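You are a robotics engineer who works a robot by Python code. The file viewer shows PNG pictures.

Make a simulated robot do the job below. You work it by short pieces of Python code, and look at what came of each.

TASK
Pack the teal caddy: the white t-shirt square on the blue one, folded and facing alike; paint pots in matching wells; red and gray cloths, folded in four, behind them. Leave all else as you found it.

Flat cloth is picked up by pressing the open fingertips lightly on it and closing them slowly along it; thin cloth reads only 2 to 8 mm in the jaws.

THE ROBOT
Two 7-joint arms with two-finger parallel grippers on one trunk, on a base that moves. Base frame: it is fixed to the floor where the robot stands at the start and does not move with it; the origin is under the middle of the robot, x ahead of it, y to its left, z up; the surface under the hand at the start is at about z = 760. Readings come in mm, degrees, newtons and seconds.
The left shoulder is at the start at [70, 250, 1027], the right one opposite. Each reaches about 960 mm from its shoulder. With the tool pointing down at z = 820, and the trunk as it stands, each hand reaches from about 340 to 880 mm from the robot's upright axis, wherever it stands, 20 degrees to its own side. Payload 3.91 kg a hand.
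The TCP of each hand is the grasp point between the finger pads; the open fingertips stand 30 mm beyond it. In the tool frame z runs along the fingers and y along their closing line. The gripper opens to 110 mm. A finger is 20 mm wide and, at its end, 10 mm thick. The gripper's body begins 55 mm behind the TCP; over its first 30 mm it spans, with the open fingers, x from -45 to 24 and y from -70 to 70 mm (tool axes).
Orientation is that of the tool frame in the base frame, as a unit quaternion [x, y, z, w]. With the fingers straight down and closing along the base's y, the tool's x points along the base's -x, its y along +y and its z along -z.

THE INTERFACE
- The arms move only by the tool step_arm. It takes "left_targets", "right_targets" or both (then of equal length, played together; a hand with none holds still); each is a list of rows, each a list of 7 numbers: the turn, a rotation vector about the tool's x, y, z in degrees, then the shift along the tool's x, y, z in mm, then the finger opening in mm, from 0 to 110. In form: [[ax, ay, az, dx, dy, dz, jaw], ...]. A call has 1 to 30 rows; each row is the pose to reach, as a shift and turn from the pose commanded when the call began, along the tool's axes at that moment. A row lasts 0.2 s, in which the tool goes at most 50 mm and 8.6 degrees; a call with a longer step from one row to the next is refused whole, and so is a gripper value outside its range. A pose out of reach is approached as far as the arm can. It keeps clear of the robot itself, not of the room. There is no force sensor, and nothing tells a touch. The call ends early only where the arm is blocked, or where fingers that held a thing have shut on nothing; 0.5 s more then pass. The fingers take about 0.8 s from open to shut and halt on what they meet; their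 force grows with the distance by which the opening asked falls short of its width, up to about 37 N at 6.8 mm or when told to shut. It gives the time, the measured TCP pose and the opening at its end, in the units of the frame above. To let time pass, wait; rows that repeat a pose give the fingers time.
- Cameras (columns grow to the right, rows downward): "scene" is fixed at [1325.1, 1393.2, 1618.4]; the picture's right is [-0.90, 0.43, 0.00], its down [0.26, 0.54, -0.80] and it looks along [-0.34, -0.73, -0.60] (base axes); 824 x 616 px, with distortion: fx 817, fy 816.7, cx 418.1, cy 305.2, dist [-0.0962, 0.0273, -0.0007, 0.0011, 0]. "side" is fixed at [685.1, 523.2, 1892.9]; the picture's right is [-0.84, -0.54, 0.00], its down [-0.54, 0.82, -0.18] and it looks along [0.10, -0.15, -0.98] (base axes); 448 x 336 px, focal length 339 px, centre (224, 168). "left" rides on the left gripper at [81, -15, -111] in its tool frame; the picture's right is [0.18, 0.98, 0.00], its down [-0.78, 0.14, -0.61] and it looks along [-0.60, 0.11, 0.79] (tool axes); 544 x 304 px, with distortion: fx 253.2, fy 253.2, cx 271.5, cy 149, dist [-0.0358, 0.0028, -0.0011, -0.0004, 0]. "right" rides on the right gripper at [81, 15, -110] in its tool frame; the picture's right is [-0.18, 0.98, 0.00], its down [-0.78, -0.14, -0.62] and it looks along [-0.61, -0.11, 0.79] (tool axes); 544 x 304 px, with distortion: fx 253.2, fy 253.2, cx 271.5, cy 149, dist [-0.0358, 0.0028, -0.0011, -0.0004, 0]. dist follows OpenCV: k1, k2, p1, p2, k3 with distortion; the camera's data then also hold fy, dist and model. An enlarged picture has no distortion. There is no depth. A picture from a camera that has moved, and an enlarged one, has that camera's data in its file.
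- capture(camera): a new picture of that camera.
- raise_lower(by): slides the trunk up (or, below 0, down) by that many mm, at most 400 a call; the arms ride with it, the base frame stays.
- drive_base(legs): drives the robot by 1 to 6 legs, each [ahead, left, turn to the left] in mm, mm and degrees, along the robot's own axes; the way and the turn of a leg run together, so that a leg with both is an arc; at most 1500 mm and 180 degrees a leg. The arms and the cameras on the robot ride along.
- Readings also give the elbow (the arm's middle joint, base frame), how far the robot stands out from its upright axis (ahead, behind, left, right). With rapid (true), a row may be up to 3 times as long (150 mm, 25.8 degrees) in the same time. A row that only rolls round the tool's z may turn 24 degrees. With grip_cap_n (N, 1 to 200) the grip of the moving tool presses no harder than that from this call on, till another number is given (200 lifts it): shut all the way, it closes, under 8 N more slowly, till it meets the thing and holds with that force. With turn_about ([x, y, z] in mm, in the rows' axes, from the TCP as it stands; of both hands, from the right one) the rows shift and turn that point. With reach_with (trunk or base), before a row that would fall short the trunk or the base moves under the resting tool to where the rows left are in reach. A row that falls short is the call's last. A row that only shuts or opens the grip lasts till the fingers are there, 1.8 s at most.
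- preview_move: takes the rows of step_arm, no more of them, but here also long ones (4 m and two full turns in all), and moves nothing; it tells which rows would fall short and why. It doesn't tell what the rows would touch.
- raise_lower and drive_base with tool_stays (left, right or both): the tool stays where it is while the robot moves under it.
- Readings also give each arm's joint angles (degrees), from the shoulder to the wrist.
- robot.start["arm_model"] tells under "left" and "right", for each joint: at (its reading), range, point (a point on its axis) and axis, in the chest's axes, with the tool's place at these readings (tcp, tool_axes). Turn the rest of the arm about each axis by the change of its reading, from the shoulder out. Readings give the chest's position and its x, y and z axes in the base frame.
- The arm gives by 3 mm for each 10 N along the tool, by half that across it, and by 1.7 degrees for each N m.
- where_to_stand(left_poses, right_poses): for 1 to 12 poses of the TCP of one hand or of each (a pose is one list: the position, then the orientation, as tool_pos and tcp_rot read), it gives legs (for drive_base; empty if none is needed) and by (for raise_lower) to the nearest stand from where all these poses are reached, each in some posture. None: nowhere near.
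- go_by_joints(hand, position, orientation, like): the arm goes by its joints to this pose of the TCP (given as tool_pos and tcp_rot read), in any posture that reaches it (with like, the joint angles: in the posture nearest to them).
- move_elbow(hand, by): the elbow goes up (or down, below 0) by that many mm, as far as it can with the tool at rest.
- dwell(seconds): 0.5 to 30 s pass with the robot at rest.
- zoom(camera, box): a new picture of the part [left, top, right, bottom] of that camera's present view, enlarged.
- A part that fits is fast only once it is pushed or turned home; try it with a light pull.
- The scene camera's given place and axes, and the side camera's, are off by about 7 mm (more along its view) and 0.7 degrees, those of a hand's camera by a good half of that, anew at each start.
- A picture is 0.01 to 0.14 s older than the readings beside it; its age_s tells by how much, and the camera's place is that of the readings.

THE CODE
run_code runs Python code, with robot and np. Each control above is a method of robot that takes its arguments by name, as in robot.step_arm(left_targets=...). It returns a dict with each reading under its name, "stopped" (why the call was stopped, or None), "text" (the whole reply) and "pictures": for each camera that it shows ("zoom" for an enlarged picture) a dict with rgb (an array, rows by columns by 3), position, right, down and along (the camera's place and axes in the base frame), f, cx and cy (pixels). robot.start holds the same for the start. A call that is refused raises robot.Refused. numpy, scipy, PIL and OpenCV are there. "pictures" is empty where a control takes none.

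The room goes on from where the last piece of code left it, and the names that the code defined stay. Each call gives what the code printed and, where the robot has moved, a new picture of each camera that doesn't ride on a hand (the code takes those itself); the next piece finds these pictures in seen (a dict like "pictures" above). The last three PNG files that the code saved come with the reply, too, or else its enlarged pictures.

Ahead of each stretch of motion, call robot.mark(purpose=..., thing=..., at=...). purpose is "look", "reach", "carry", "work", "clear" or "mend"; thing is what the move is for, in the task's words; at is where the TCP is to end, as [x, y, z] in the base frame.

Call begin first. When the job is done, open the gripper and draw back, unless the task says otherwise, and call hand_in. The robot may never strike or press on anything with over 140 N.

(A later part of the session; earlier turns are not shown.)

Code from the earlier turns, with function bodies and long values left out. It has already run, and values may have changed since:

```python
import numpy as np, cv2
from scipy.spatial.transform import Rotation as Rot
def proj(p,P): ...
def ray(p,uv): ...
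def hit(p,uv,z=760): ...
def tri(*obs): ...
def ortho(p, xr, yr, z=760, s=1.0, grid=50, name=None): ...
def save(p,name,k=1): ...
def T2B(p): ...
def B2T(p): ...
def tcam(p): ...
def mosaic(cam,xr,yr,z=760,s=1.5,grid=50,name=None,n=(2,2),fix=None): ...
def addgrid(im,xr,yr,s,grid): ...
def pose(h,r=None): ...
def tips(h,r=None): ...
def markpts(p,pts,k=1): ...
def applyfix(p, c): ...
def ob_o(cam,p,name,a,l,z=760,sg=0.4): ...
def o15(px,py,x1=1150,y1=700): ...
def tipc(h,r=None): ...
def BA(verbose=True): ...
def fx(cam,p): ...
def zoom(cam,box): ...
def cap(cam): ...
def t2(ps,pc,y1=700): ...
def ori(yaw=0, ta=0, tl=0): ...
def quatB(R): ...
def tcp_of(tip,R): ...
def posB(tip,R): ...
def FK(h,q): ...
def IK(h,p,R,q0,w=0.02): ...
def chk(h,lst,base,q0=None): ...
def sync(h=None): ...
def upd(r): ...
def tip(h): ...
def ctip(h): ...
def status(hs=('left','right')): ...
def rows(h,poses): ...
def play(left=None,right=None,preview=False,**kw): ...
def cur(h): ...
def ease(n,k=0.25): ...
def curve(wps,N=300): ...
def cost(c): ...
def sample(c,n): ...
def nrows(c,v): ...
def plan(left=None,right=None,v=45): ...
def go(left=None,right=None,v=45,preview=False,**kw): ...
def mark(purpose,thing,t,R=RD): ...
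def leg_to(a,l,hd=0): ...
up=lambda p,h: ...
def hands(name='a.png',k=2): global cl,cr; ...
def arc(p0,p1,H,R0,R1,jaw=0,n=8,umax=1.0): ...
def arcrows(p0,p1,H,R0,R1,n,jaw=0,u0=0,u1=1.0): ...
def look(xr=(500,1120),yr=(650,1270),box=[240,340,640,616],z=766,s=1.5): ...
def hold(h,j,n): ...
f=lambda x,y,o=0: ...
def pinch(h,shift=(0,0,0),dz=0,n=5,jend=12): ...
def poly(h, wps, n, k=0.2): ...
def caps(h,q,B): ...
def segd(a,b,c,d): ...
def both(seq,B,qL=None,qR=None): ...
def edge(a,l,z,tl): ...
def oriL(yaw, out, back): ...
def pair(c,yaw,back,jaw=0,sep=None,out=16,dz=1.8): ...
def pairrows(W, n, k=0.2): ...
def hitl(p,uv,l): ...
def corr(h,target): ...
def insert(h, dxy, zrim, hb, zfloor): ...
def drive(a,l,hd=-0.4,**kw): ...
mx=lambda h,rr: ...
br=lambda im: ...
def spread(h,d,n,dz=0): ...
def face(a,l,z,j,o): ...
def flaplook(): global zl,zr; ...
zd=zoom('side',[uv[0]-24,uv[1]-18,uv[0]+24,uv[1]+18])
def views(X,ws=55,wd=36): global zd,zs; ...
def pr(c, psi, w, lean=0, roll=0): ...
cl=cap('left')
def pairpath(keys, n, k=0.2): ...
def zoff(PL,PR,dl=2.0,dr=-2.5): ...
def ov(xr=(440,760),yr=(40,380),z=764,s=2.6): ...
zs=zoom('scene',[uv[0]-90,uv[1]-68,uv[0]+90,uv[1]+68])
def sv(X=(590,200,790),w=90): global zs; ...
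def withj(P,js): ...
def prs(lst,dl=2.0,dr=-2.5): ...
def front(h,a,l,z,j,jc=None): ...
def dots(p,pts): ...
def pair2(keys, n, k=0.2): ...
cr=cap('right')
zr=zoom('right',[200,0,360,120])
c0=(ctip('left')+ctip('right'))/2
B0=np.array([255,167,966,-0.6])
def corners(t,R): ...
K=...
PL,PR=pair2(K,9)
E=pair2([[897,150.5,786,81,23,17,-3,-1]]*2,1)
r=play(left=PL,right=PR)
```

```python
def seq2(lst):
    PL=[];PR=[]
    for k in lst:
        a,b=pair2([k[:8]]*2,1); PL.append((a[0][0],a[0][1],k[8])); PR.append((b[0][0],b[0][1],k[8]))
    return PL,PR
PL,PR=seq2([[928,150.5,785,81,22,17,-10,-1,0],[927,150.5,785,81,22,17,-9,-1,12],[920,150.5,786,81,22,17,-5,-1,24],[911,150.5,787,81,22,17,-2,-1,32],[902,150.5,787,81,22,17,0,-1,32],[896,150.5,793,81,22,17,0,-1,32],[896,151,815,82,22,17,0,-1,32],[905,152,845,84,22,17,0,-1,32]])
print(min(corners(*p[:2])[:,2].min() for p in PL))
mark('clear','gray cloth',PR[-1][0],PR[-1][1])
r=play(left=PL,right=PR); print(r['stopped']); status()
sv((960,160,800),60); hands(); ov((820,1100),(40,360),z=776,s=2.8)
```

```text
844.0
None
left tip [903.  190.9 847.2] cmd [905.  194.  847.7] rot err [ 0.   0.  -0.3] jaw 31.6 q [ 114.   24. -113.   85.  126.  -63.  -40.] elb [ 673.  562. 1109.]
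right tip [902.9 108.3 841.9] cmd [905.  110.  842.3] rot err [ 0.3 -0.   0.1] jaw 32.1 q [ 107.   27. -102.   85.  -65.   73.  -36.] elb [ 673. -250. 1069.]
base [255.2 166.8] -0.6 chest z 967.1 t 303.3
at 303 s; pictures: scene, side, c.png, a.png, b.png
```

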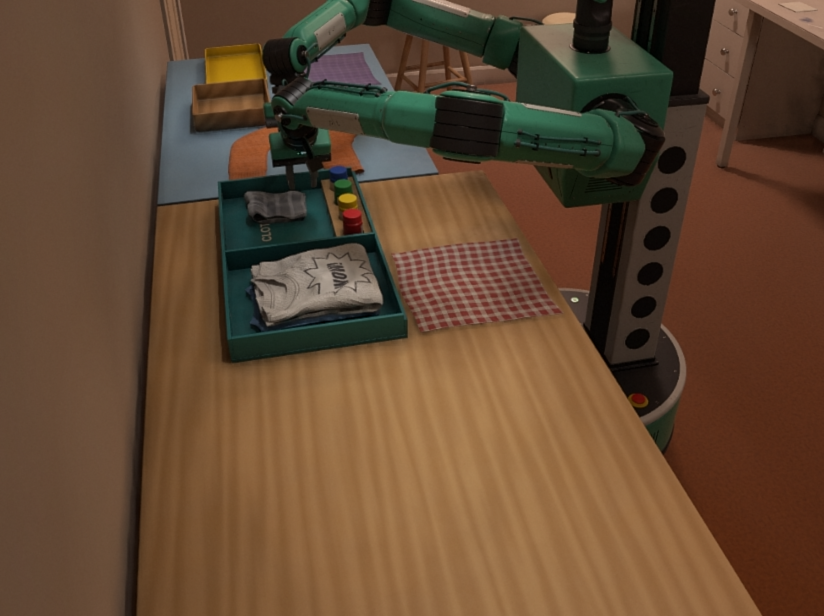

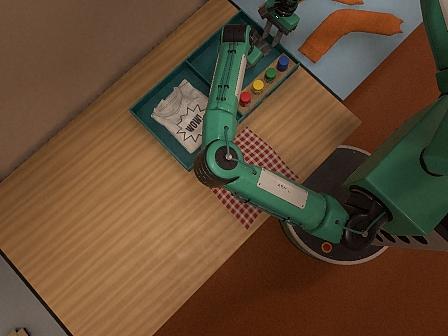

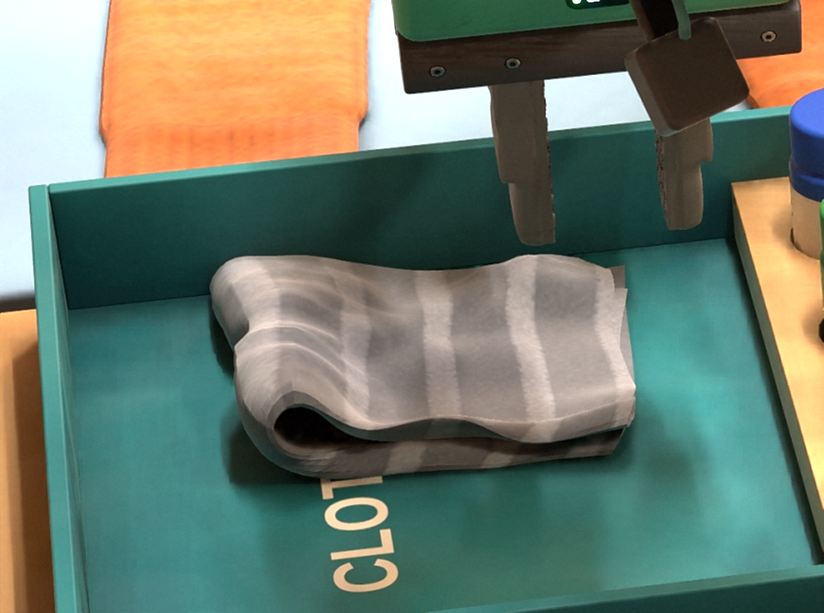

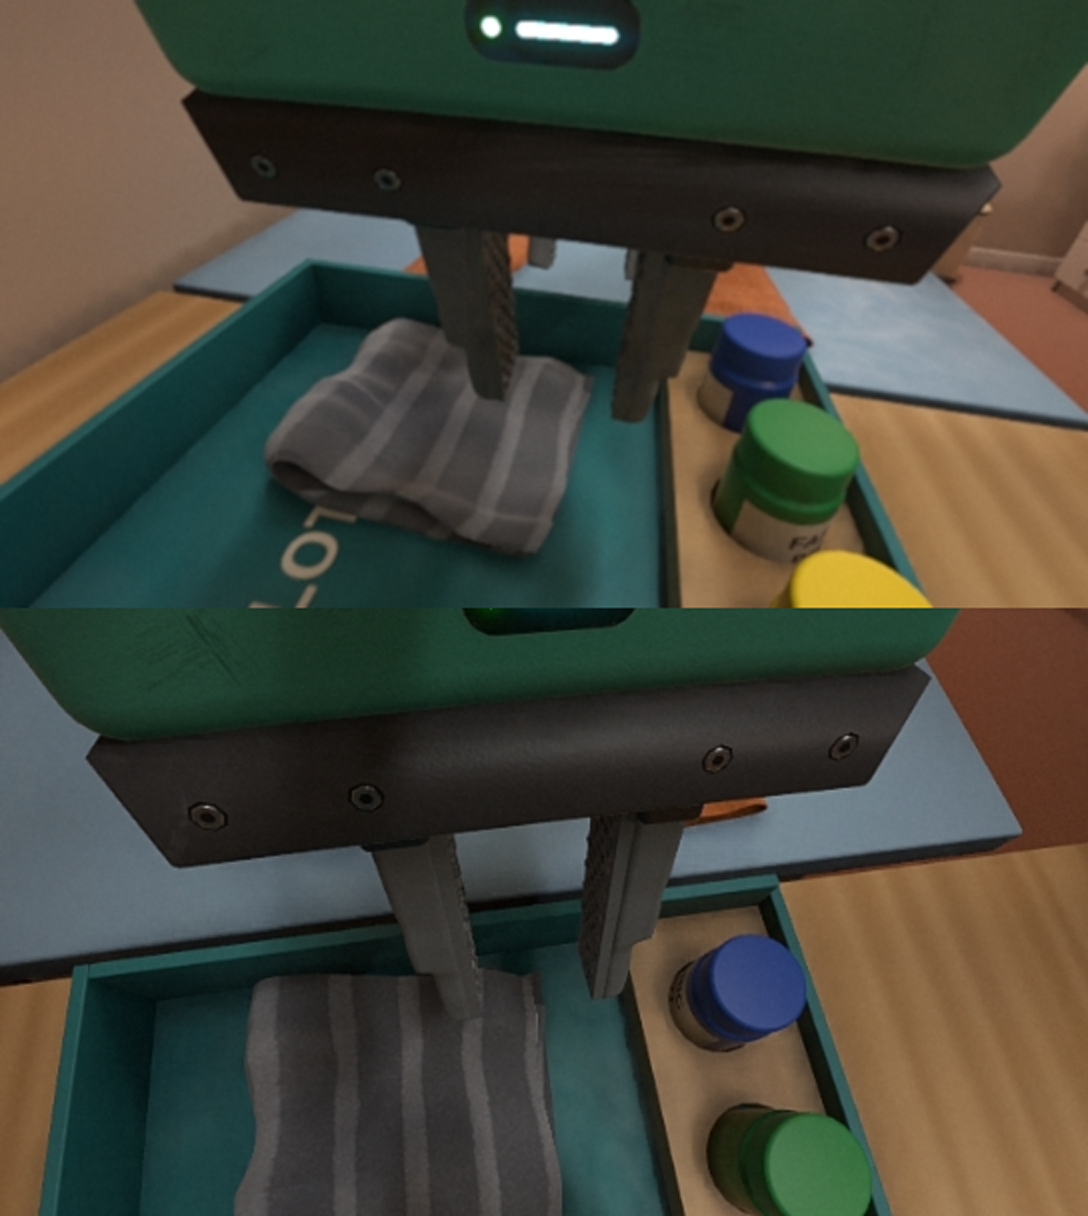

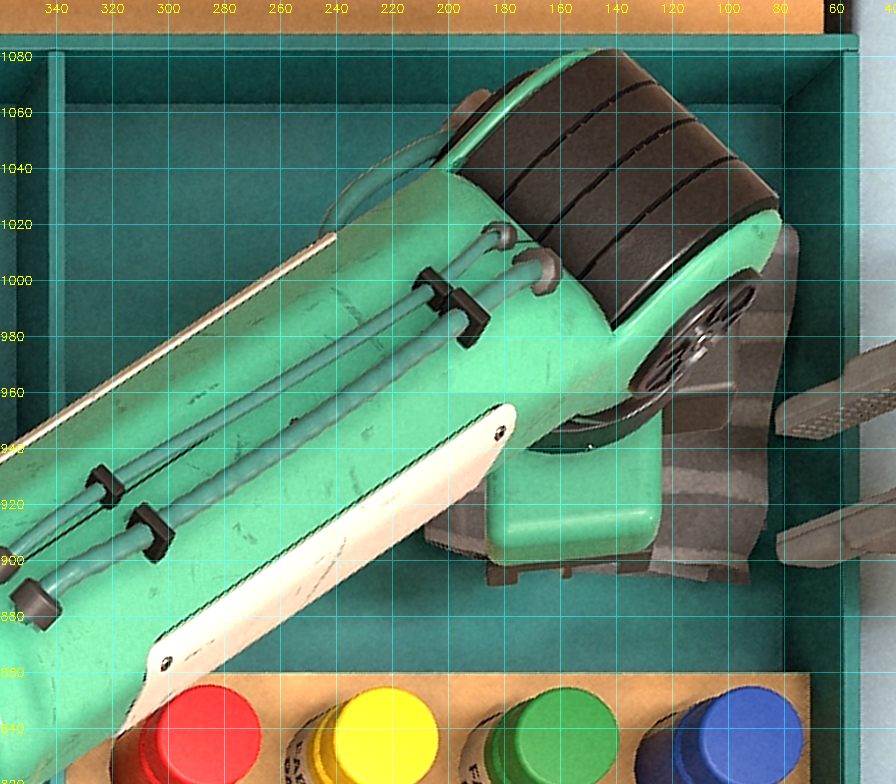

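```python
mark('work','gray cloth',np.array([985,113,773.]),PR[-1][1])
PL,PR=pair2([[905,152,845,84,22,17,0,-1],[960,152,832,82,22,17,0,0],[985,152,806,80,22,17,0,0],[986,152,775.5,80,22,17,0,0]],9)
PL=withj(PL,np.linspace(32,24,9)); PR=withj(PR,np.linspace(32,24,9))
r=play(left=PL+[PL[-1]],right=PR+[PR[-1]]); print(r['stopped']); status()
sv((960,160,800),60); hands()
```

```text
None
left tip [983.7 188.7 779.1] cmd [986.  192.  777.7] rot err [-0.3 -0.1 -0.2] jaw 22.8 q [ 103.   17. -112.   66.  127.  -64.  -51.] elb [ 706.  515. 1049.]
right tip [983.6 110.5 772.9] cmd [986.  112.  773.3] rot err [ 0.1 -0.   0.1] jaw 23.1 q [  98.   19. -102.   66.  -66.   73.  -48.] elb [ 703. -199. 1018.]
base [255.2 166.8] -0.6 chest z 966.7 t 305.6
at 306 s; pictures: scene, side, c.png, a.png
```

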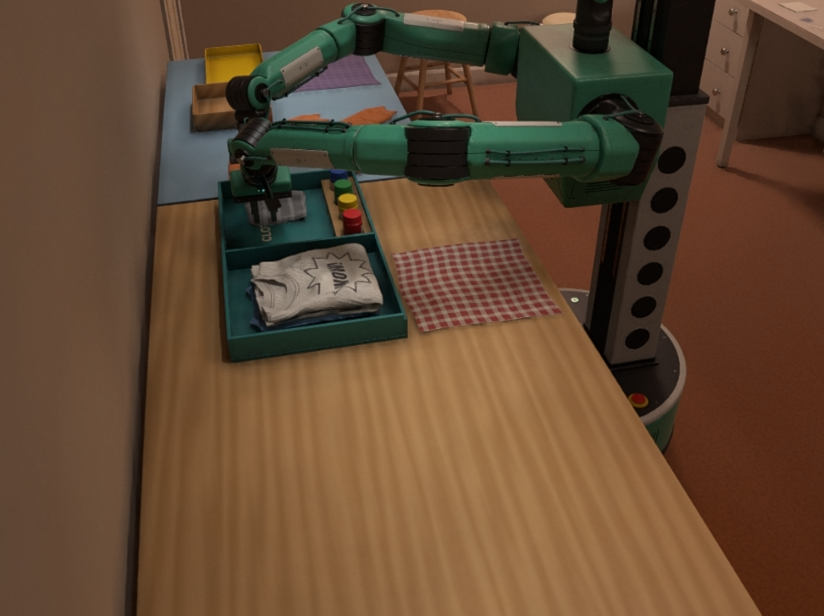

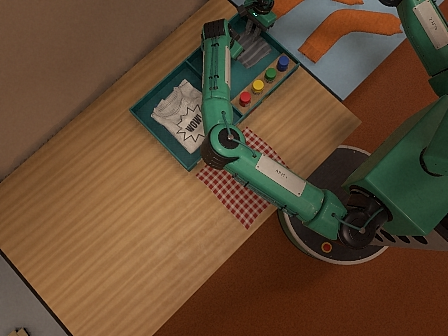

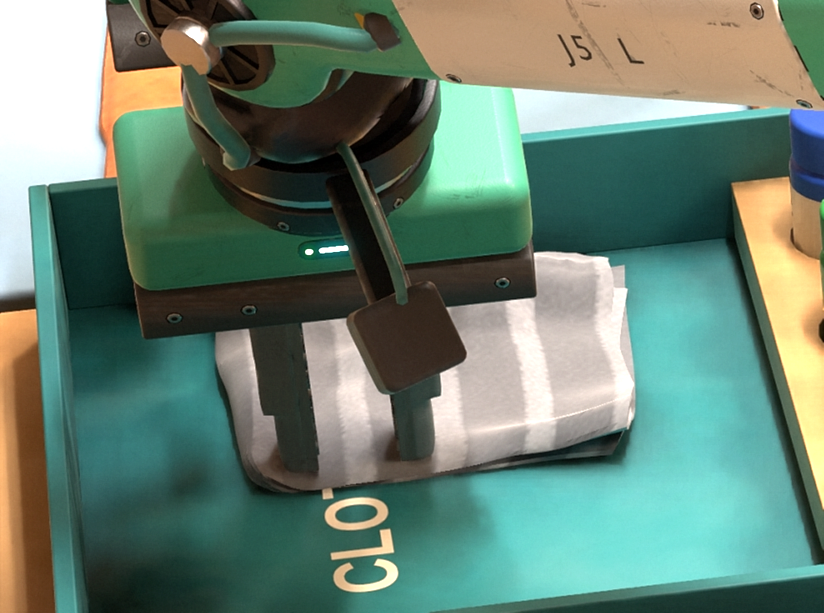

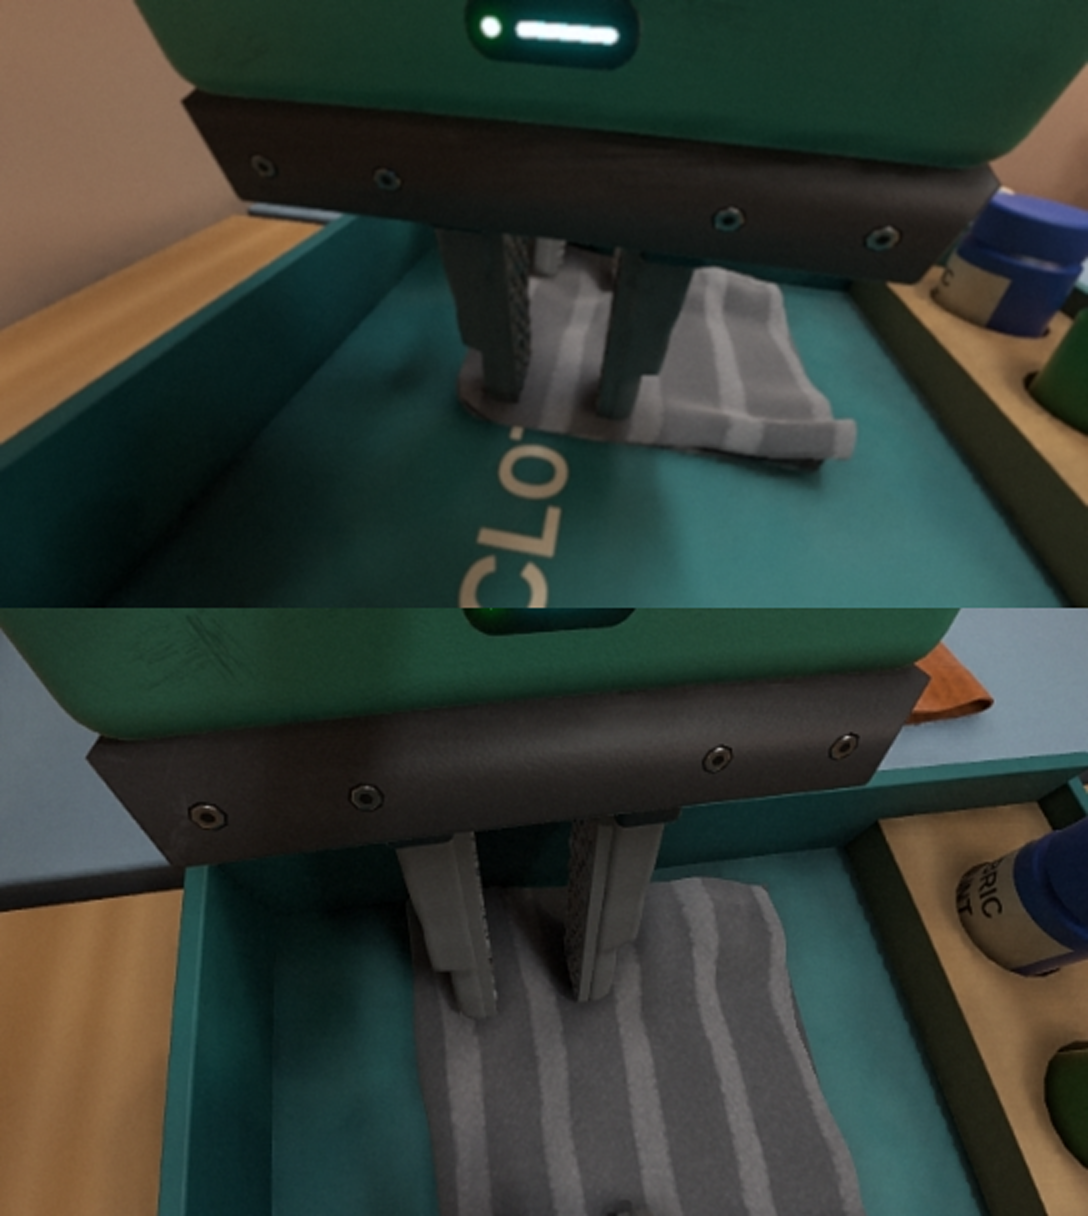

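```python
Bn=np.array([70,400,966,-0.4])
both([pr([634,480,875],90,208,4),pr([634,480,762],90,208,4),pr([620,440,885],90,208,4),pr([586,300,875],90,208,4),pr([586,421,768],90,208,4,18),pr([586,470,790],90,208,4,0)],Bn,qL=[120,20,-100,105,110,-75,90],qR=[110,20,-100,75,-70,87,-120])
keys=[[986,152,775.5,0,80,20,0],[975,156,835,6,92,19,0],[915,190,878,42,150,12,0],[821,249,880,90,208,4,0]]
PL,PR=pairpath(keys,20,0.15)
# blend from the present unequal leans
def blend(P,h,m=6):
    t0,R0,j0=cur(h); dt=t0-P[0][0]; out=[]
    (a,Ra),(b,Rb)=pr(keys[0][:3],*keys[0][3:]); t1,R1=(a,Ra) if h=='left' else (b,Rb)
    dR=Rot.from_matrix(R0@R1.T).as_rotvec(); dt=t0-t1
    for i,(t,R,j) in enumerate(P):
        f=max(0,1-(i+1)/m); out.append((t+dt*f,Rot.from_rotvec(dR*f).as_matrix()@R,j))
    return out
PL=withj(blend(PL,'left'),np.linspace(24,44,20)); PR=withj(blend(PR,'right'),np.linspace(24,44,20)); print(mx('left',PL),mx('right',PR))
both([((PL[i][0],PL[i][1]),(PR[i][0],PR[i][1])) for i in (0,4,8,12,16,19)],B0)
```

```text
[530. 480. 875.] [ 120.   32. -103.  118.  110.  -81.   82.] 0.0 [ 107.   -5. -103.   51.  -65.   93. -127.] 0.0 clear 66 (4, 5)
[530. 480. 762.] [ 108.   31. -107.  121.   95.  -75.   88.] 0.0 [  98.   -3. -104.   55.  -71.   85. -125.] 0.0 clear 68 (4, 5)
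[516. 440. 885.] [118.  27. -99. 116. 111. -83.  87.] 0.0 [ 110.    3. -104.   61.  -63.   92. -125.] 0.0 clear 66 (4, 5)
[482. 300. 875.] [118.   6. -97. 106. 112. -80.  98.] 0.0 [ 113.   23. -107.   83.  -64.   89. -125.] 0.0 clear 65 (4, 5)
[482. 421. 768.] [ 103.   34. -102.  130.   90.  -62.   97.] 0.0 [ 105.   -2. -114.   67.  -70.   93. -117.] 0.0 clear 75 (4, 5)
[482. 470. 790.] [ 110.   31. -103.  128.   98.  -78.   95.] 0.0 [ 103.    2. -105.   69.  -68.   84. -117.] 0.0 clear 71 (4, 5)
(np.float64(25.34710929469195), np.float64(8.567641127712102)) (np.float64(26.35443105031481), np.float64(8.567641127712102))
[986. 192. 781.] [  99.   18. -105.   63.  120.  -69.  -50.] 0.0 [  97.   18. -100.   62.  -67.   74.  -49.] 0.0 clear 39 (4, 5)
[979. 197. 817.] [ 100.   19. -101.   66.  116.  -73.  -43.] 0.0 [ 99.  18. -98.  62. -65.  78. -52.] 0.0 clear 36 (2, 5)
[950. 214. 853.] [ 104.   24. -100.   76.  111.  -74.  -26.] 0.0 [102.  16. -98.  59. -63.  84. -63.] 0.0 clear 46 (4, 5)
[864. 246. 878.] [ 113.   31. -102.   97.  106.  -76.   16.] 0.0 [ 106.    8. -102.   51.  -60.   93.  -91.] 0.0 clear 53 (4, 5)
[765. 254. 880.] [ 119.   33. -104.  112.  108.  -80.   59.] 0.0 [ 108.   -1. -105.   48.  -61.   94. -117.] 0.0 clear 66 (4, 5)
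[717. 249. 880.] [ 121.   32. -104.  118.  111.  -81.   82.] 0.0 [ 108.   -6. -105.   49.  -62.   93. -128.] 0.0 clear 71 (4, 5)
at 306 s; pictures: none, as the robot has not moved
```

```python
keys=[[986,152,775.5,0,80,20,0],[975,156,840,6,94,19,0],[915,190,880,42,152,11,0],[821,249,880,90,208,0,0]]
PL,PR=pairpath(keys,22,0.15)
PL=withj(blend(PL,'left'),np.linspace(24,44,22)); PR=withj(blend(PR,'right'),np.linspace(24,44,22)); print(mx('left',PL),mx('right',PR))
mark('reach','red cloth',np.array([738,480,760.]),ori(0))
r=play(left=PL,right=PR); print(r['stopped'])
if not r['stopped']:
    r=drive(70,400,-0.4); print(r['stopped'])
status(); sv((960,160,800),60); hands()
A=ortho(cl,(480,790),(330,630),z=765,s=1.8,grid=50); Bm=ortho(cr,(480,790),(330,630),z=761,s=1.8,grid=50); save(np.hstack([A,Bm]),'b.png')
```

```text
(np.float64(22.799656943385404), np.float64(7.847596904612365)) (np.float64(22.961196367154347), np.float64(7.847596904612365))
None
None
left tip [529.4 477.9 879.3] cmd [531.  481.1 879.2] rot err [0. 0. 0.] jaw 43.5 q [ 140.   24. -125.  116.  129.  -65.   69.] elb [ 389.  793. 1244.]
right tip [737.8 480.  879.1] cmd [739.6 481.6 879.6] rot err [0. 0. 0.] jaw 44.0 q [ 107.   -2.  -98.   57.  -72.   92. -122.] elb [ 520.  177. 1080.]
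base [ 68.3 400.2] -0.1 chest z 966.4 t 313.1
at 313 s; pictures: scene, side, c.png, a.png, b.png
```

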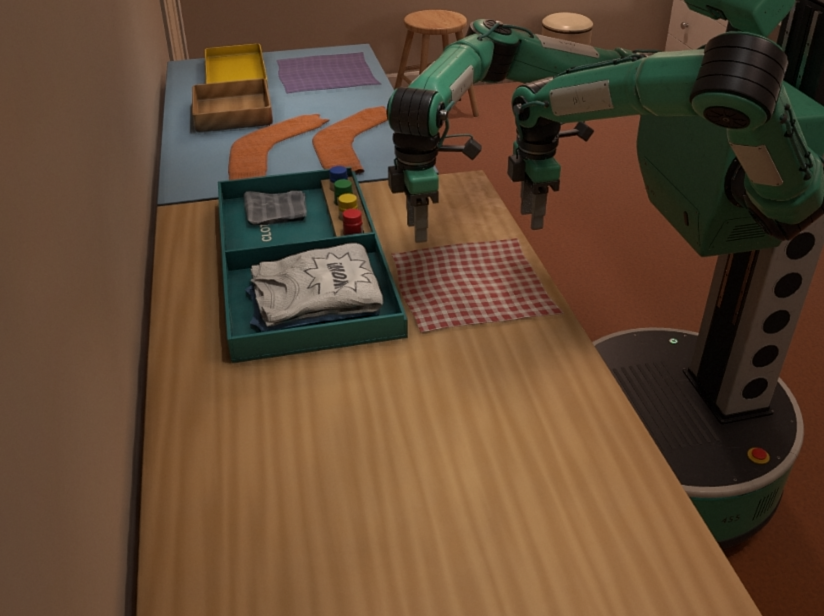

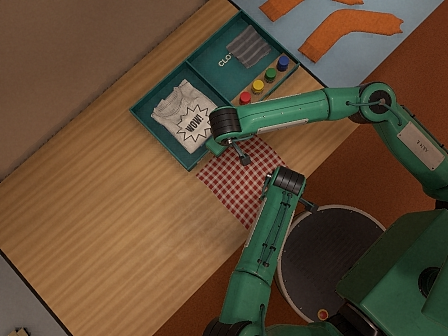

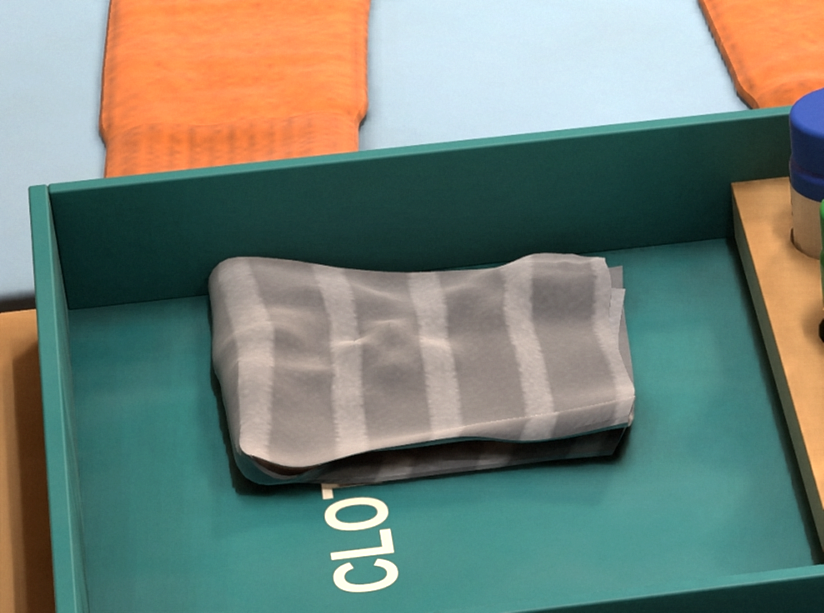

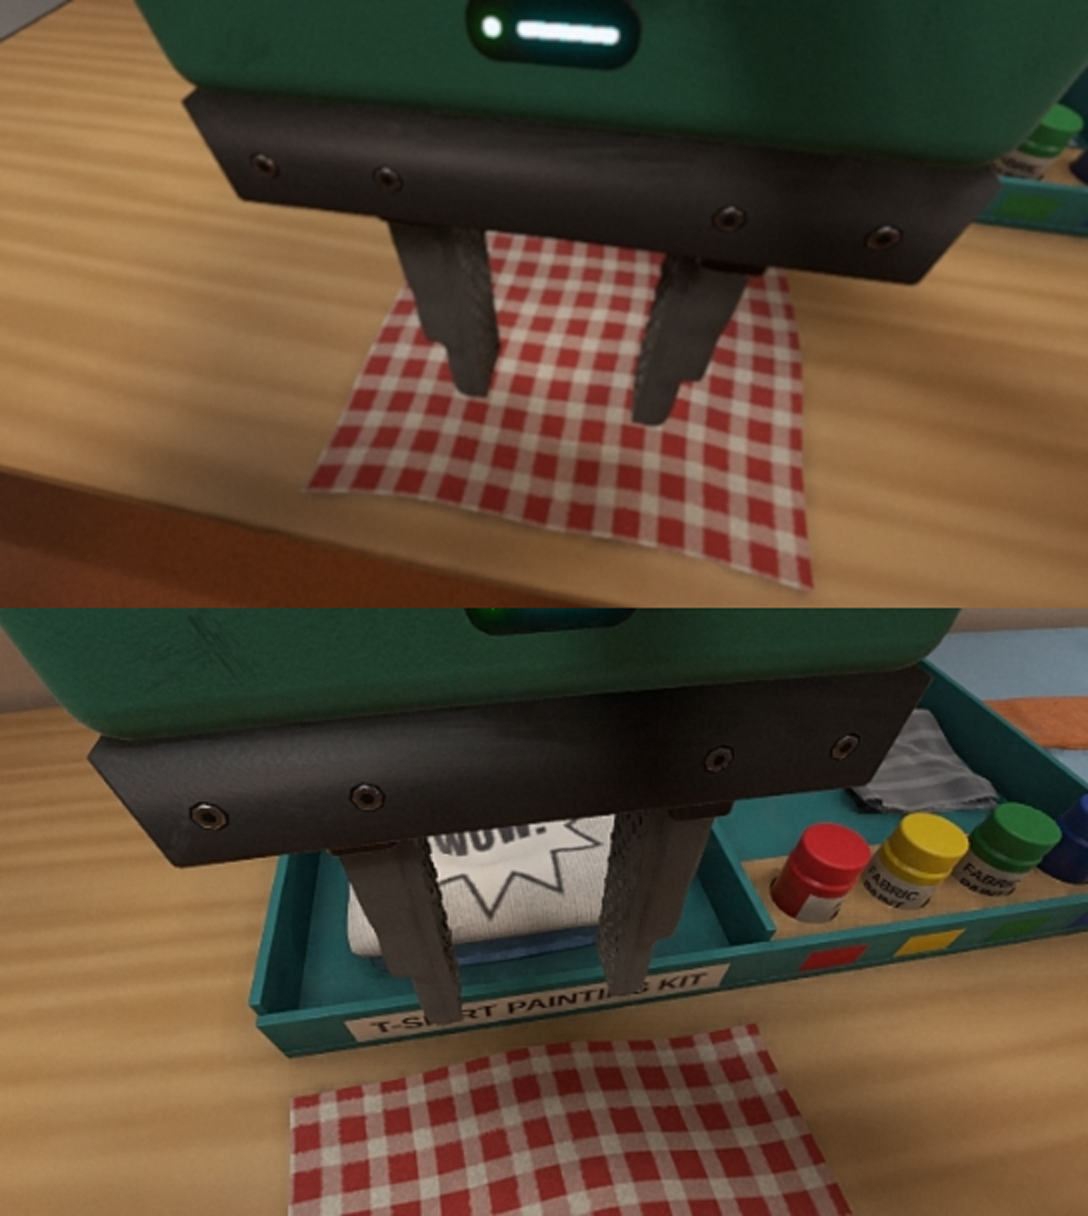

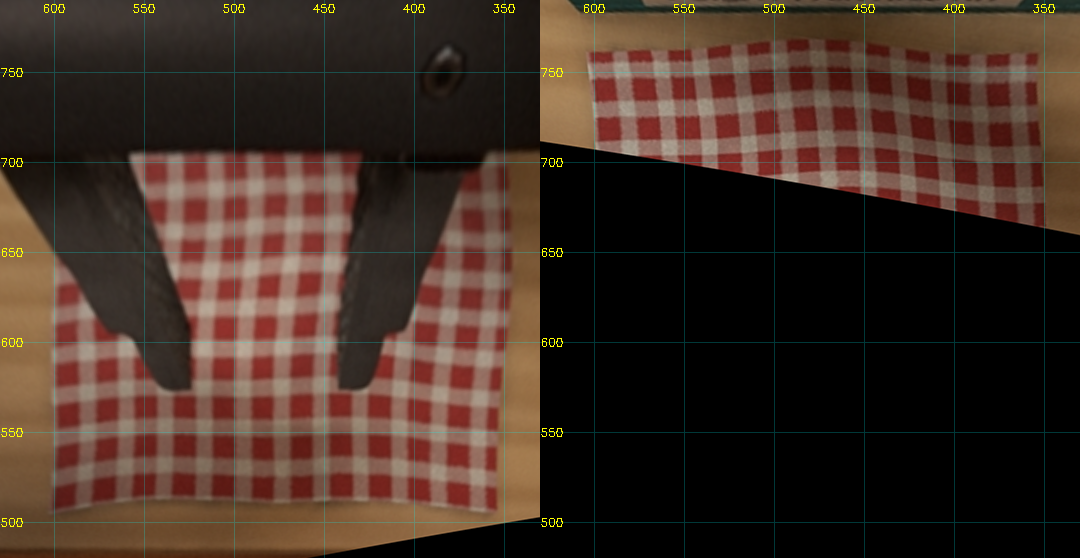

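```python
oL=ctip('left')-tip('left'); oR=ctip('right')-tip('right')
tL=np.array([532,477,763.]); tR=np.array([744,477,758.5])
r=go(left=[(up(tL,18)+oL,ori(0),44),(tL+oL,ori(0),44)],right=[(up(tR,18)+oR,ori(0),44),(tR+oR,ori(0),44)],v=24); print(r['stopped']); status()
print('press',(tip('left')-tL).round(1),(tip('right')-tR).round(1)); hands()
```

```text
None
left tip [530.7 478.4 764.4] cmd [533.7 480.2 762.9] rot err [-0.3  0.2  0.2] jaw 43.5 q [ 126.   22. -127.  119.  112.  -57.   80.] elb [ 451.  786. 1179.]
right tip [742.7 477.8 759.2] cmd [745.8 478.7 759. ] rot err [-0.1 -0.  -0.1] jaw 44.0 q [  98.   -1. -102.   60.  -77.   84. -121.] elb [ 534.  170. 1019.]
base [ 68.2 400.4] -0.1 chest z 967.3 t 315.0
press [-1.3  1.4  1.4] [-1.3  0.8  0.7]
at 315 s; pictures: scene, side, a.png
```

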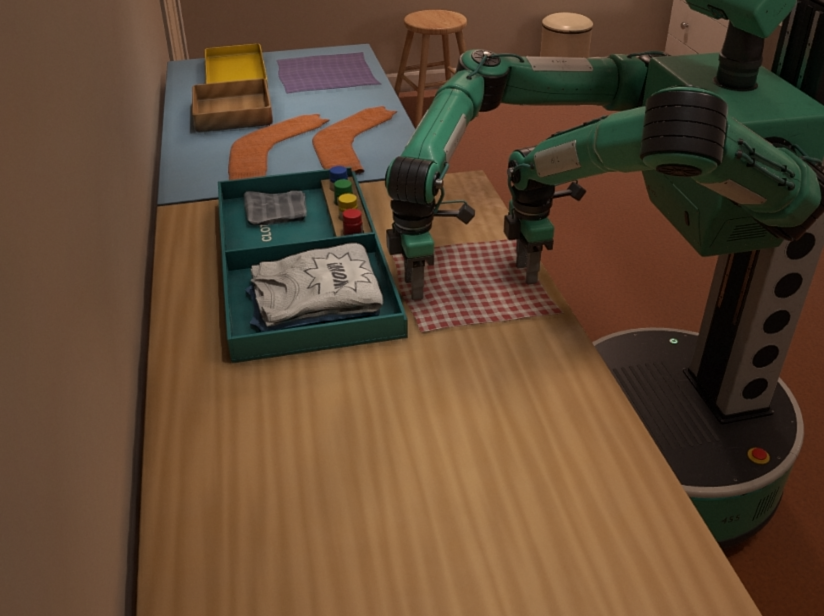

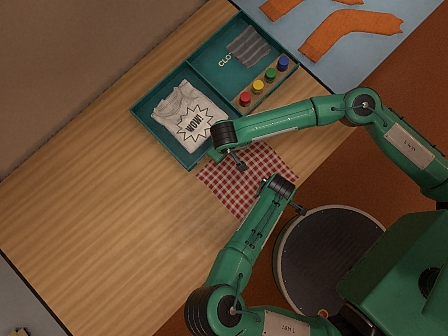

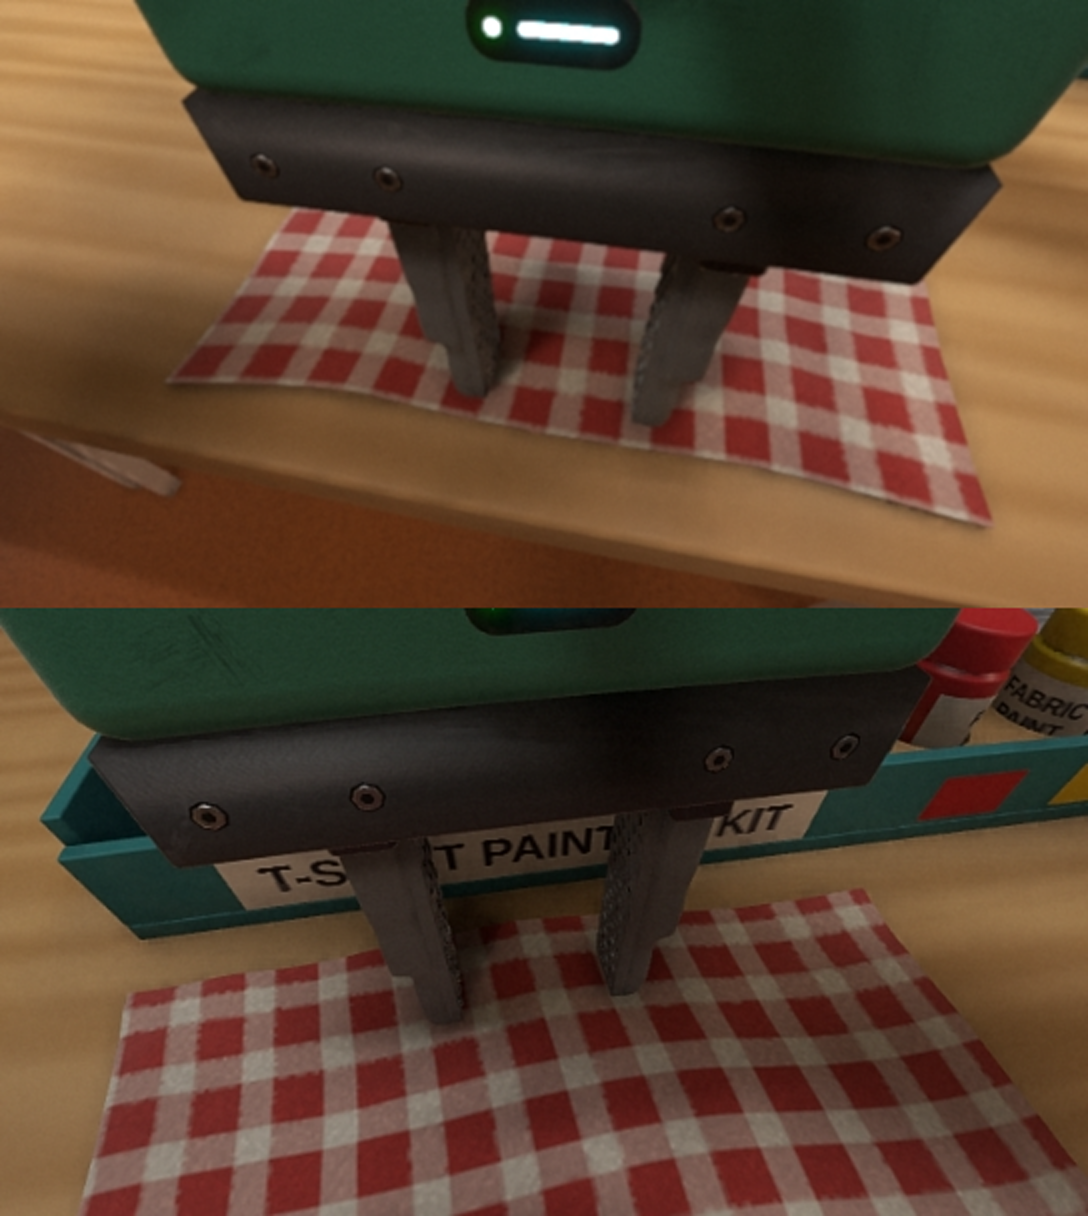

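```python
mark('work','red cloth',tR,ori(0))
r=play(left=pinch('left',dz=-2.2,n=7),right=pinch('right',dz=-3.2,n=7)); print(r['stopped']); status(); hands(); sv((634,478,780),80)
```

```text
None
left tip [530.7 478.6 764.4] cmd [533.7 480.2 760.7] rot err [ 0.  -0.5  0.1] jaw 2.4 q [ 126.   22. -127.  120.  112.  -57.   80.] elb [ 450.  785. 1179.]
right tip [742.5 477.8 759.1] cmd [745.8 478.7 755.8] rot err [-0.1 -0.5 -0.3] jaw 1.9 q [  98.   -1. -102.   61.  -78.   83. -120.] elb [ 534.  170. 1019.]
base [ 68.2 400.4] -0.1 chest z 967.1 t 322.5
at 323 s; pictures: scene, side, a.png, c.png
```

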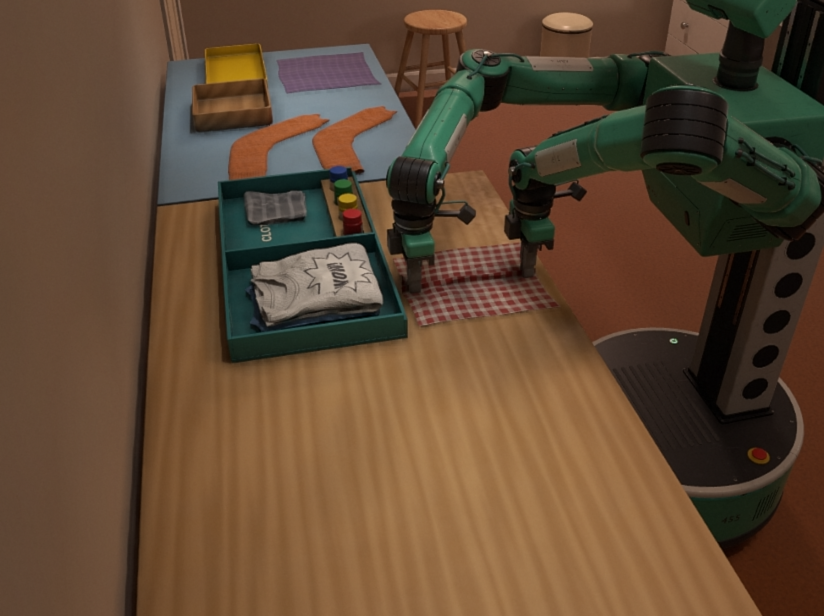

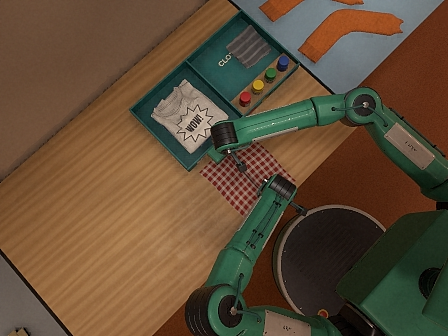

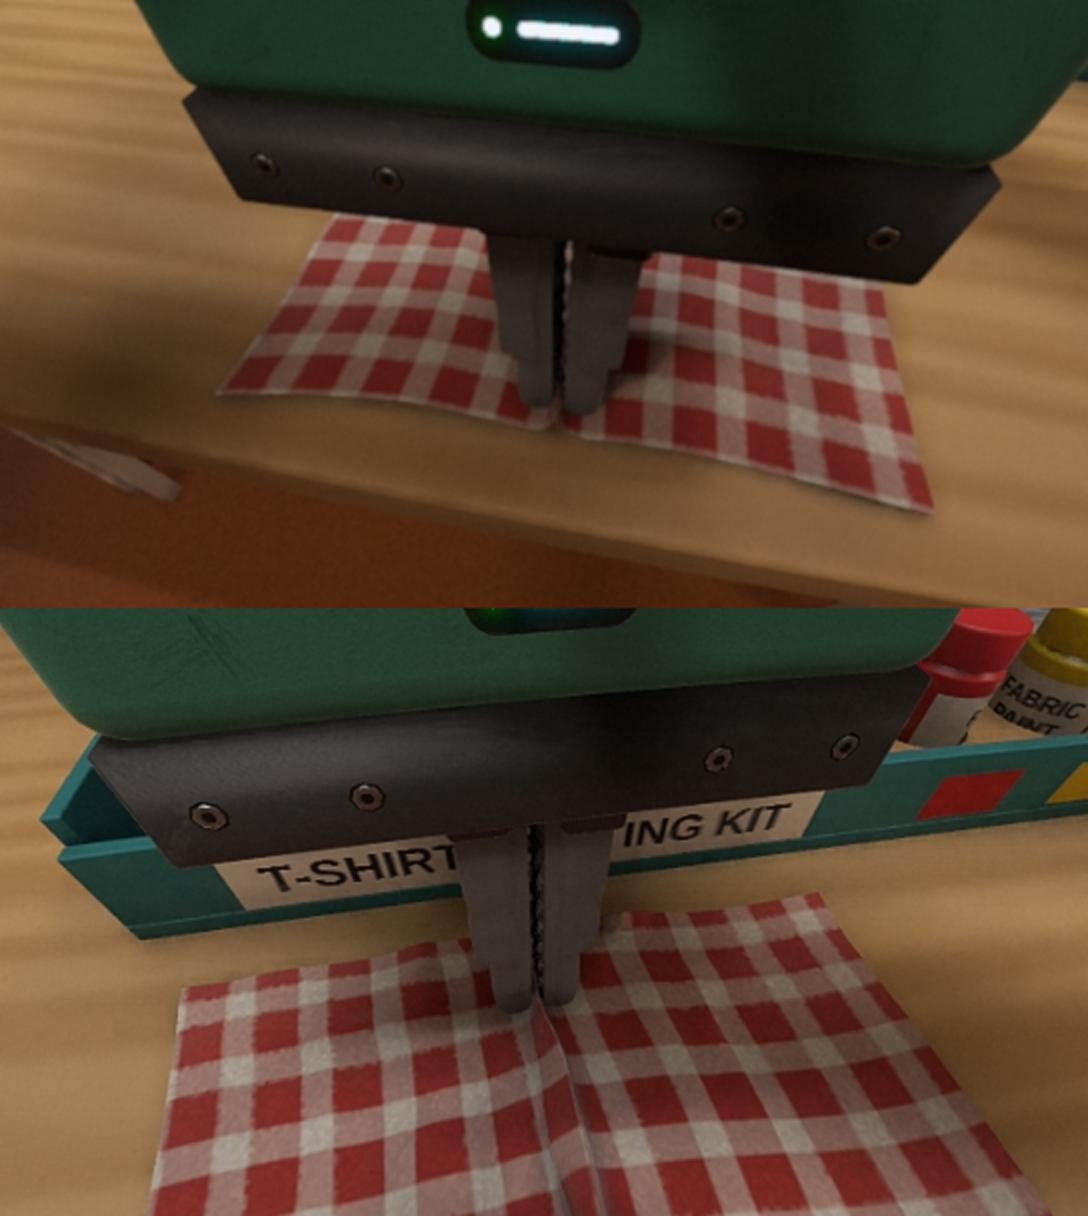

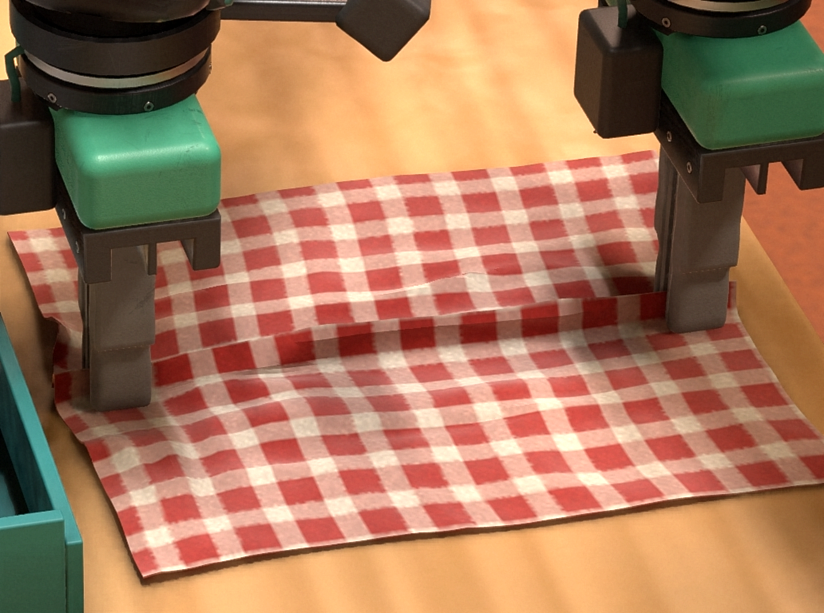

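```python
print('near',hit(cl,(544-217/2,304-394/2),765).round(),hit(cl,(544-934/2,304-514/2),765).round(),'far',hit(cr,(544-182/2,304-(988-608)/2),761).round(),hit(cr,(544-818/2,304-(893-608)/2),761).round())
c0=(ctip('left')+ctip('right'))/2; print(c0)
K=[[c0[0],c0[1],758.2,90,212,0,0],[c0[0]-1,c0[1],800,90,212,0,0],[634,476,850,90,212,1,0],[622,450,886,90,212,2,0]]
PL,PR=zoff(*pairpath(K,10),2.4,-2.4)
r=play(left=PL,right=PR); print(r['stopped']); status(); hands(); sv((622,450,830),90)
```

```text
near [504. 584. 765.] [506. 370. 765.] far [760. 589. 761.] [762. 371. 761.]
[639.75198915 479.44224674 758.24981994]
None
left tip [512.8 448.4 889.1] cmd [516.  450.  888.4] rot err [-0.  -0.1  0.2] jaw 2.2 q [ 137.   22. -117.  117.  125.  -68.   78.] elb [ 404.  784. 1234.]
right tip [724.9 448.9 884.4] cmd [728.  450.  883.6] rot err [-0.2 -0.2  0.2] jaw 1.9 q [ 107.    4.  -96.   63.  -72.   94. -121.] elb [ 522.  142. 1081.]
base [ 68.2 400.4] -0.1 chest z 966.4 t 324.9
at 326 s; pictures: scene, side, a.png, c.png
```

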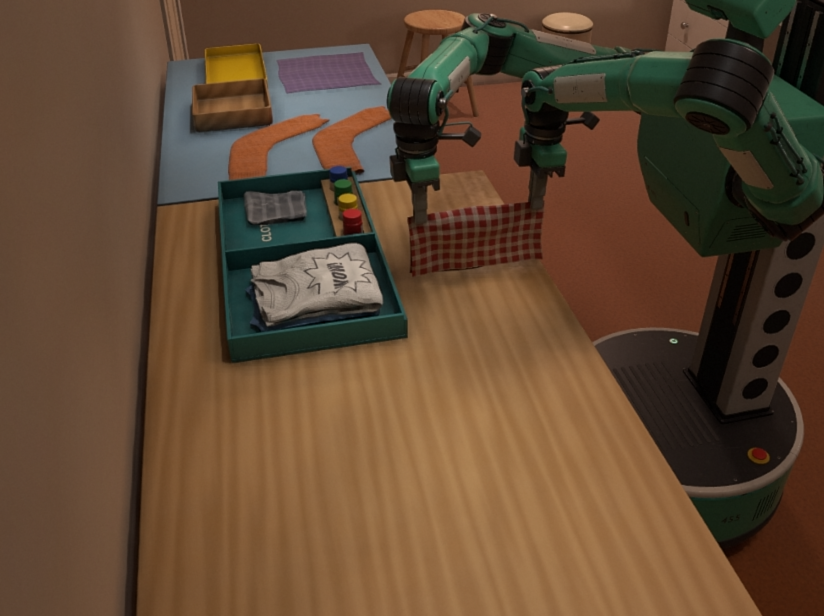

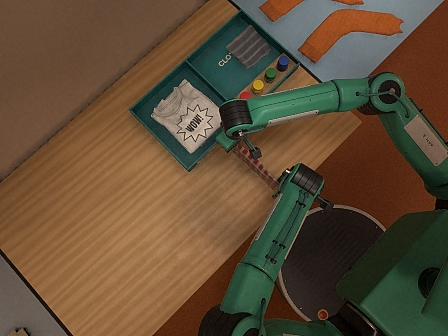

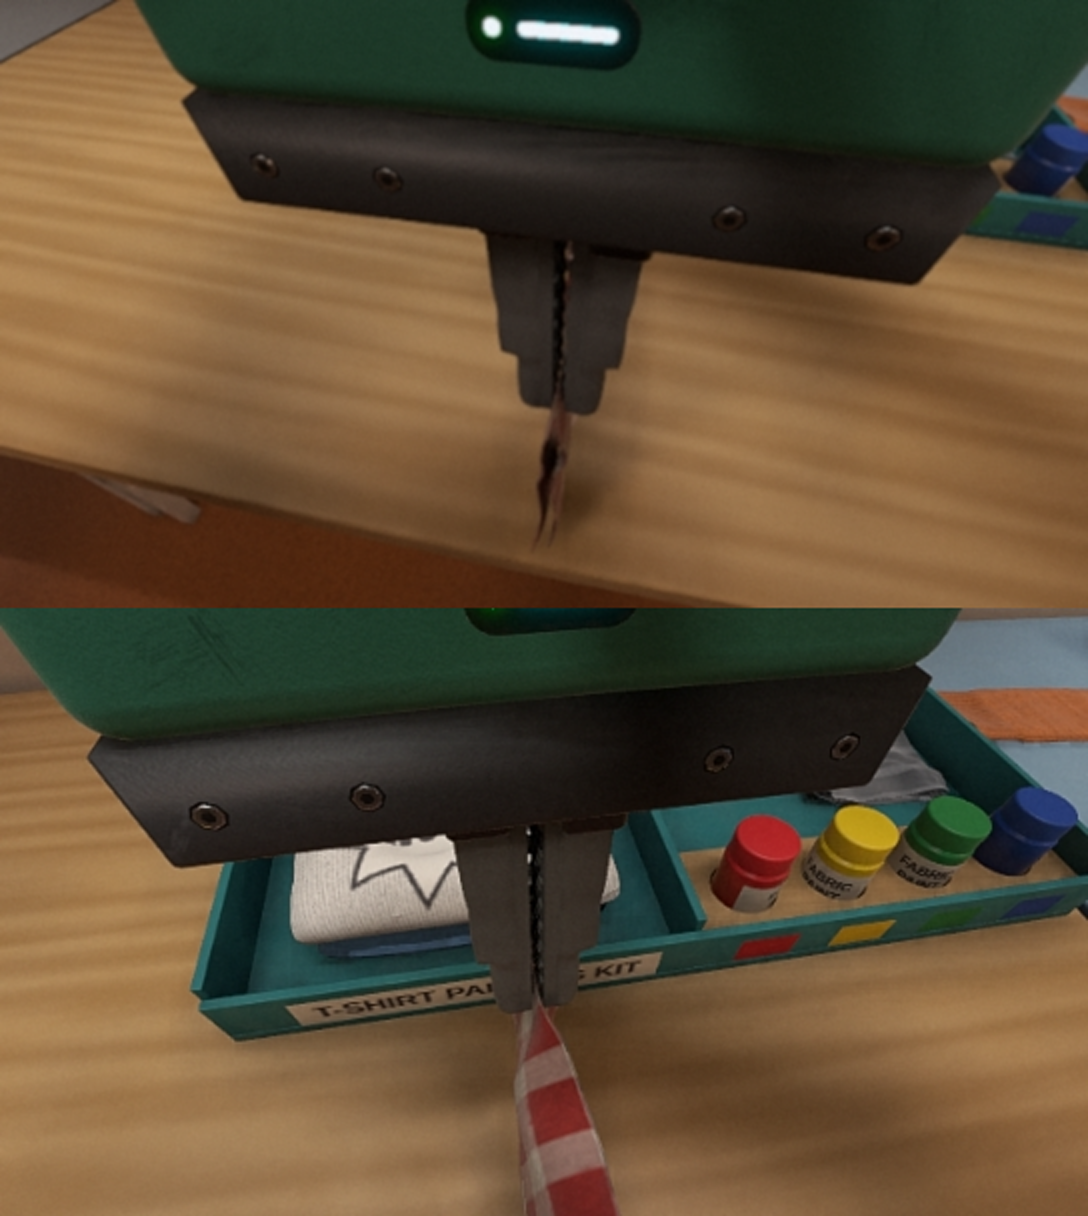

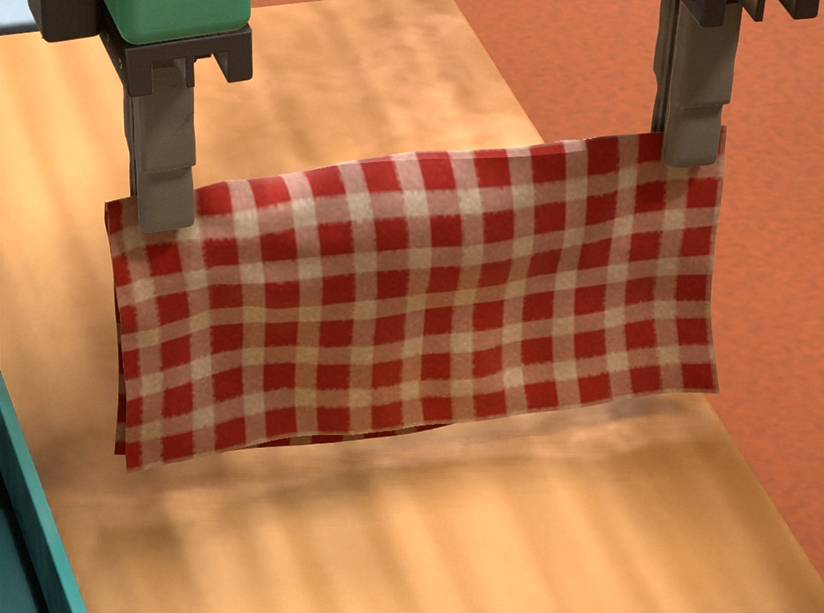

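```python
mark('carry','red cloth',np.array([695,462,766.]),ori(0))
PL,PR=zoff(*pairpath([[622,450,886,90,212,2,0],[600,385,888,90,213,2,0],[589,338,881,90,213,2,0]],8),2.4,-2.4)
PL2,PR2=zoff(*pairpath([[589,338,881,90,213,2,0],[589,362,860,90,213,2,3],[589,397,828,90,213,2,8],[589,432,795,90,213,2,14],[589,464,768,90,213,2,18]],10),2.4,-2.4)
print(mx('left',PL+PL2),mx('right',PR+PR2))
r=play(left=PL+PL2,right=PR+PR2); print(r['stopped']); status(); hands(); sv((589,410,780),90); ov((440,760),(280,540),z=764,s=2.6)
```

```text
(np.float64(24.262009385376263), np.float64(2.8569697122151627)) (np.float64(24.262009385376263), np.float64(2.8569697122151636))
None
left tip [479.8 462.8 770.6] cmd [482.5 464.  770.4] rot err [-0.1 -0.2  0.1] jaw 2.2 q [ 127.   32. -127.  132.  104.  -41.   87.] elb [ 423.  848. 1166.]
right tip [692.  463.8 765.7] cmd [695.5 464.  765.6] rot err [-0.3 -0.2 -0. ] jaw 1.9 q [ 102.   -6. -107.   63.  -77.   96. -114.] elb [ 527.  207. 1040.]
base [ 68.2 400.4] -0.1 chest z 966.3 t 329.8
at 330 s; pictures: scene, side, a.png, c.png, b.png
```

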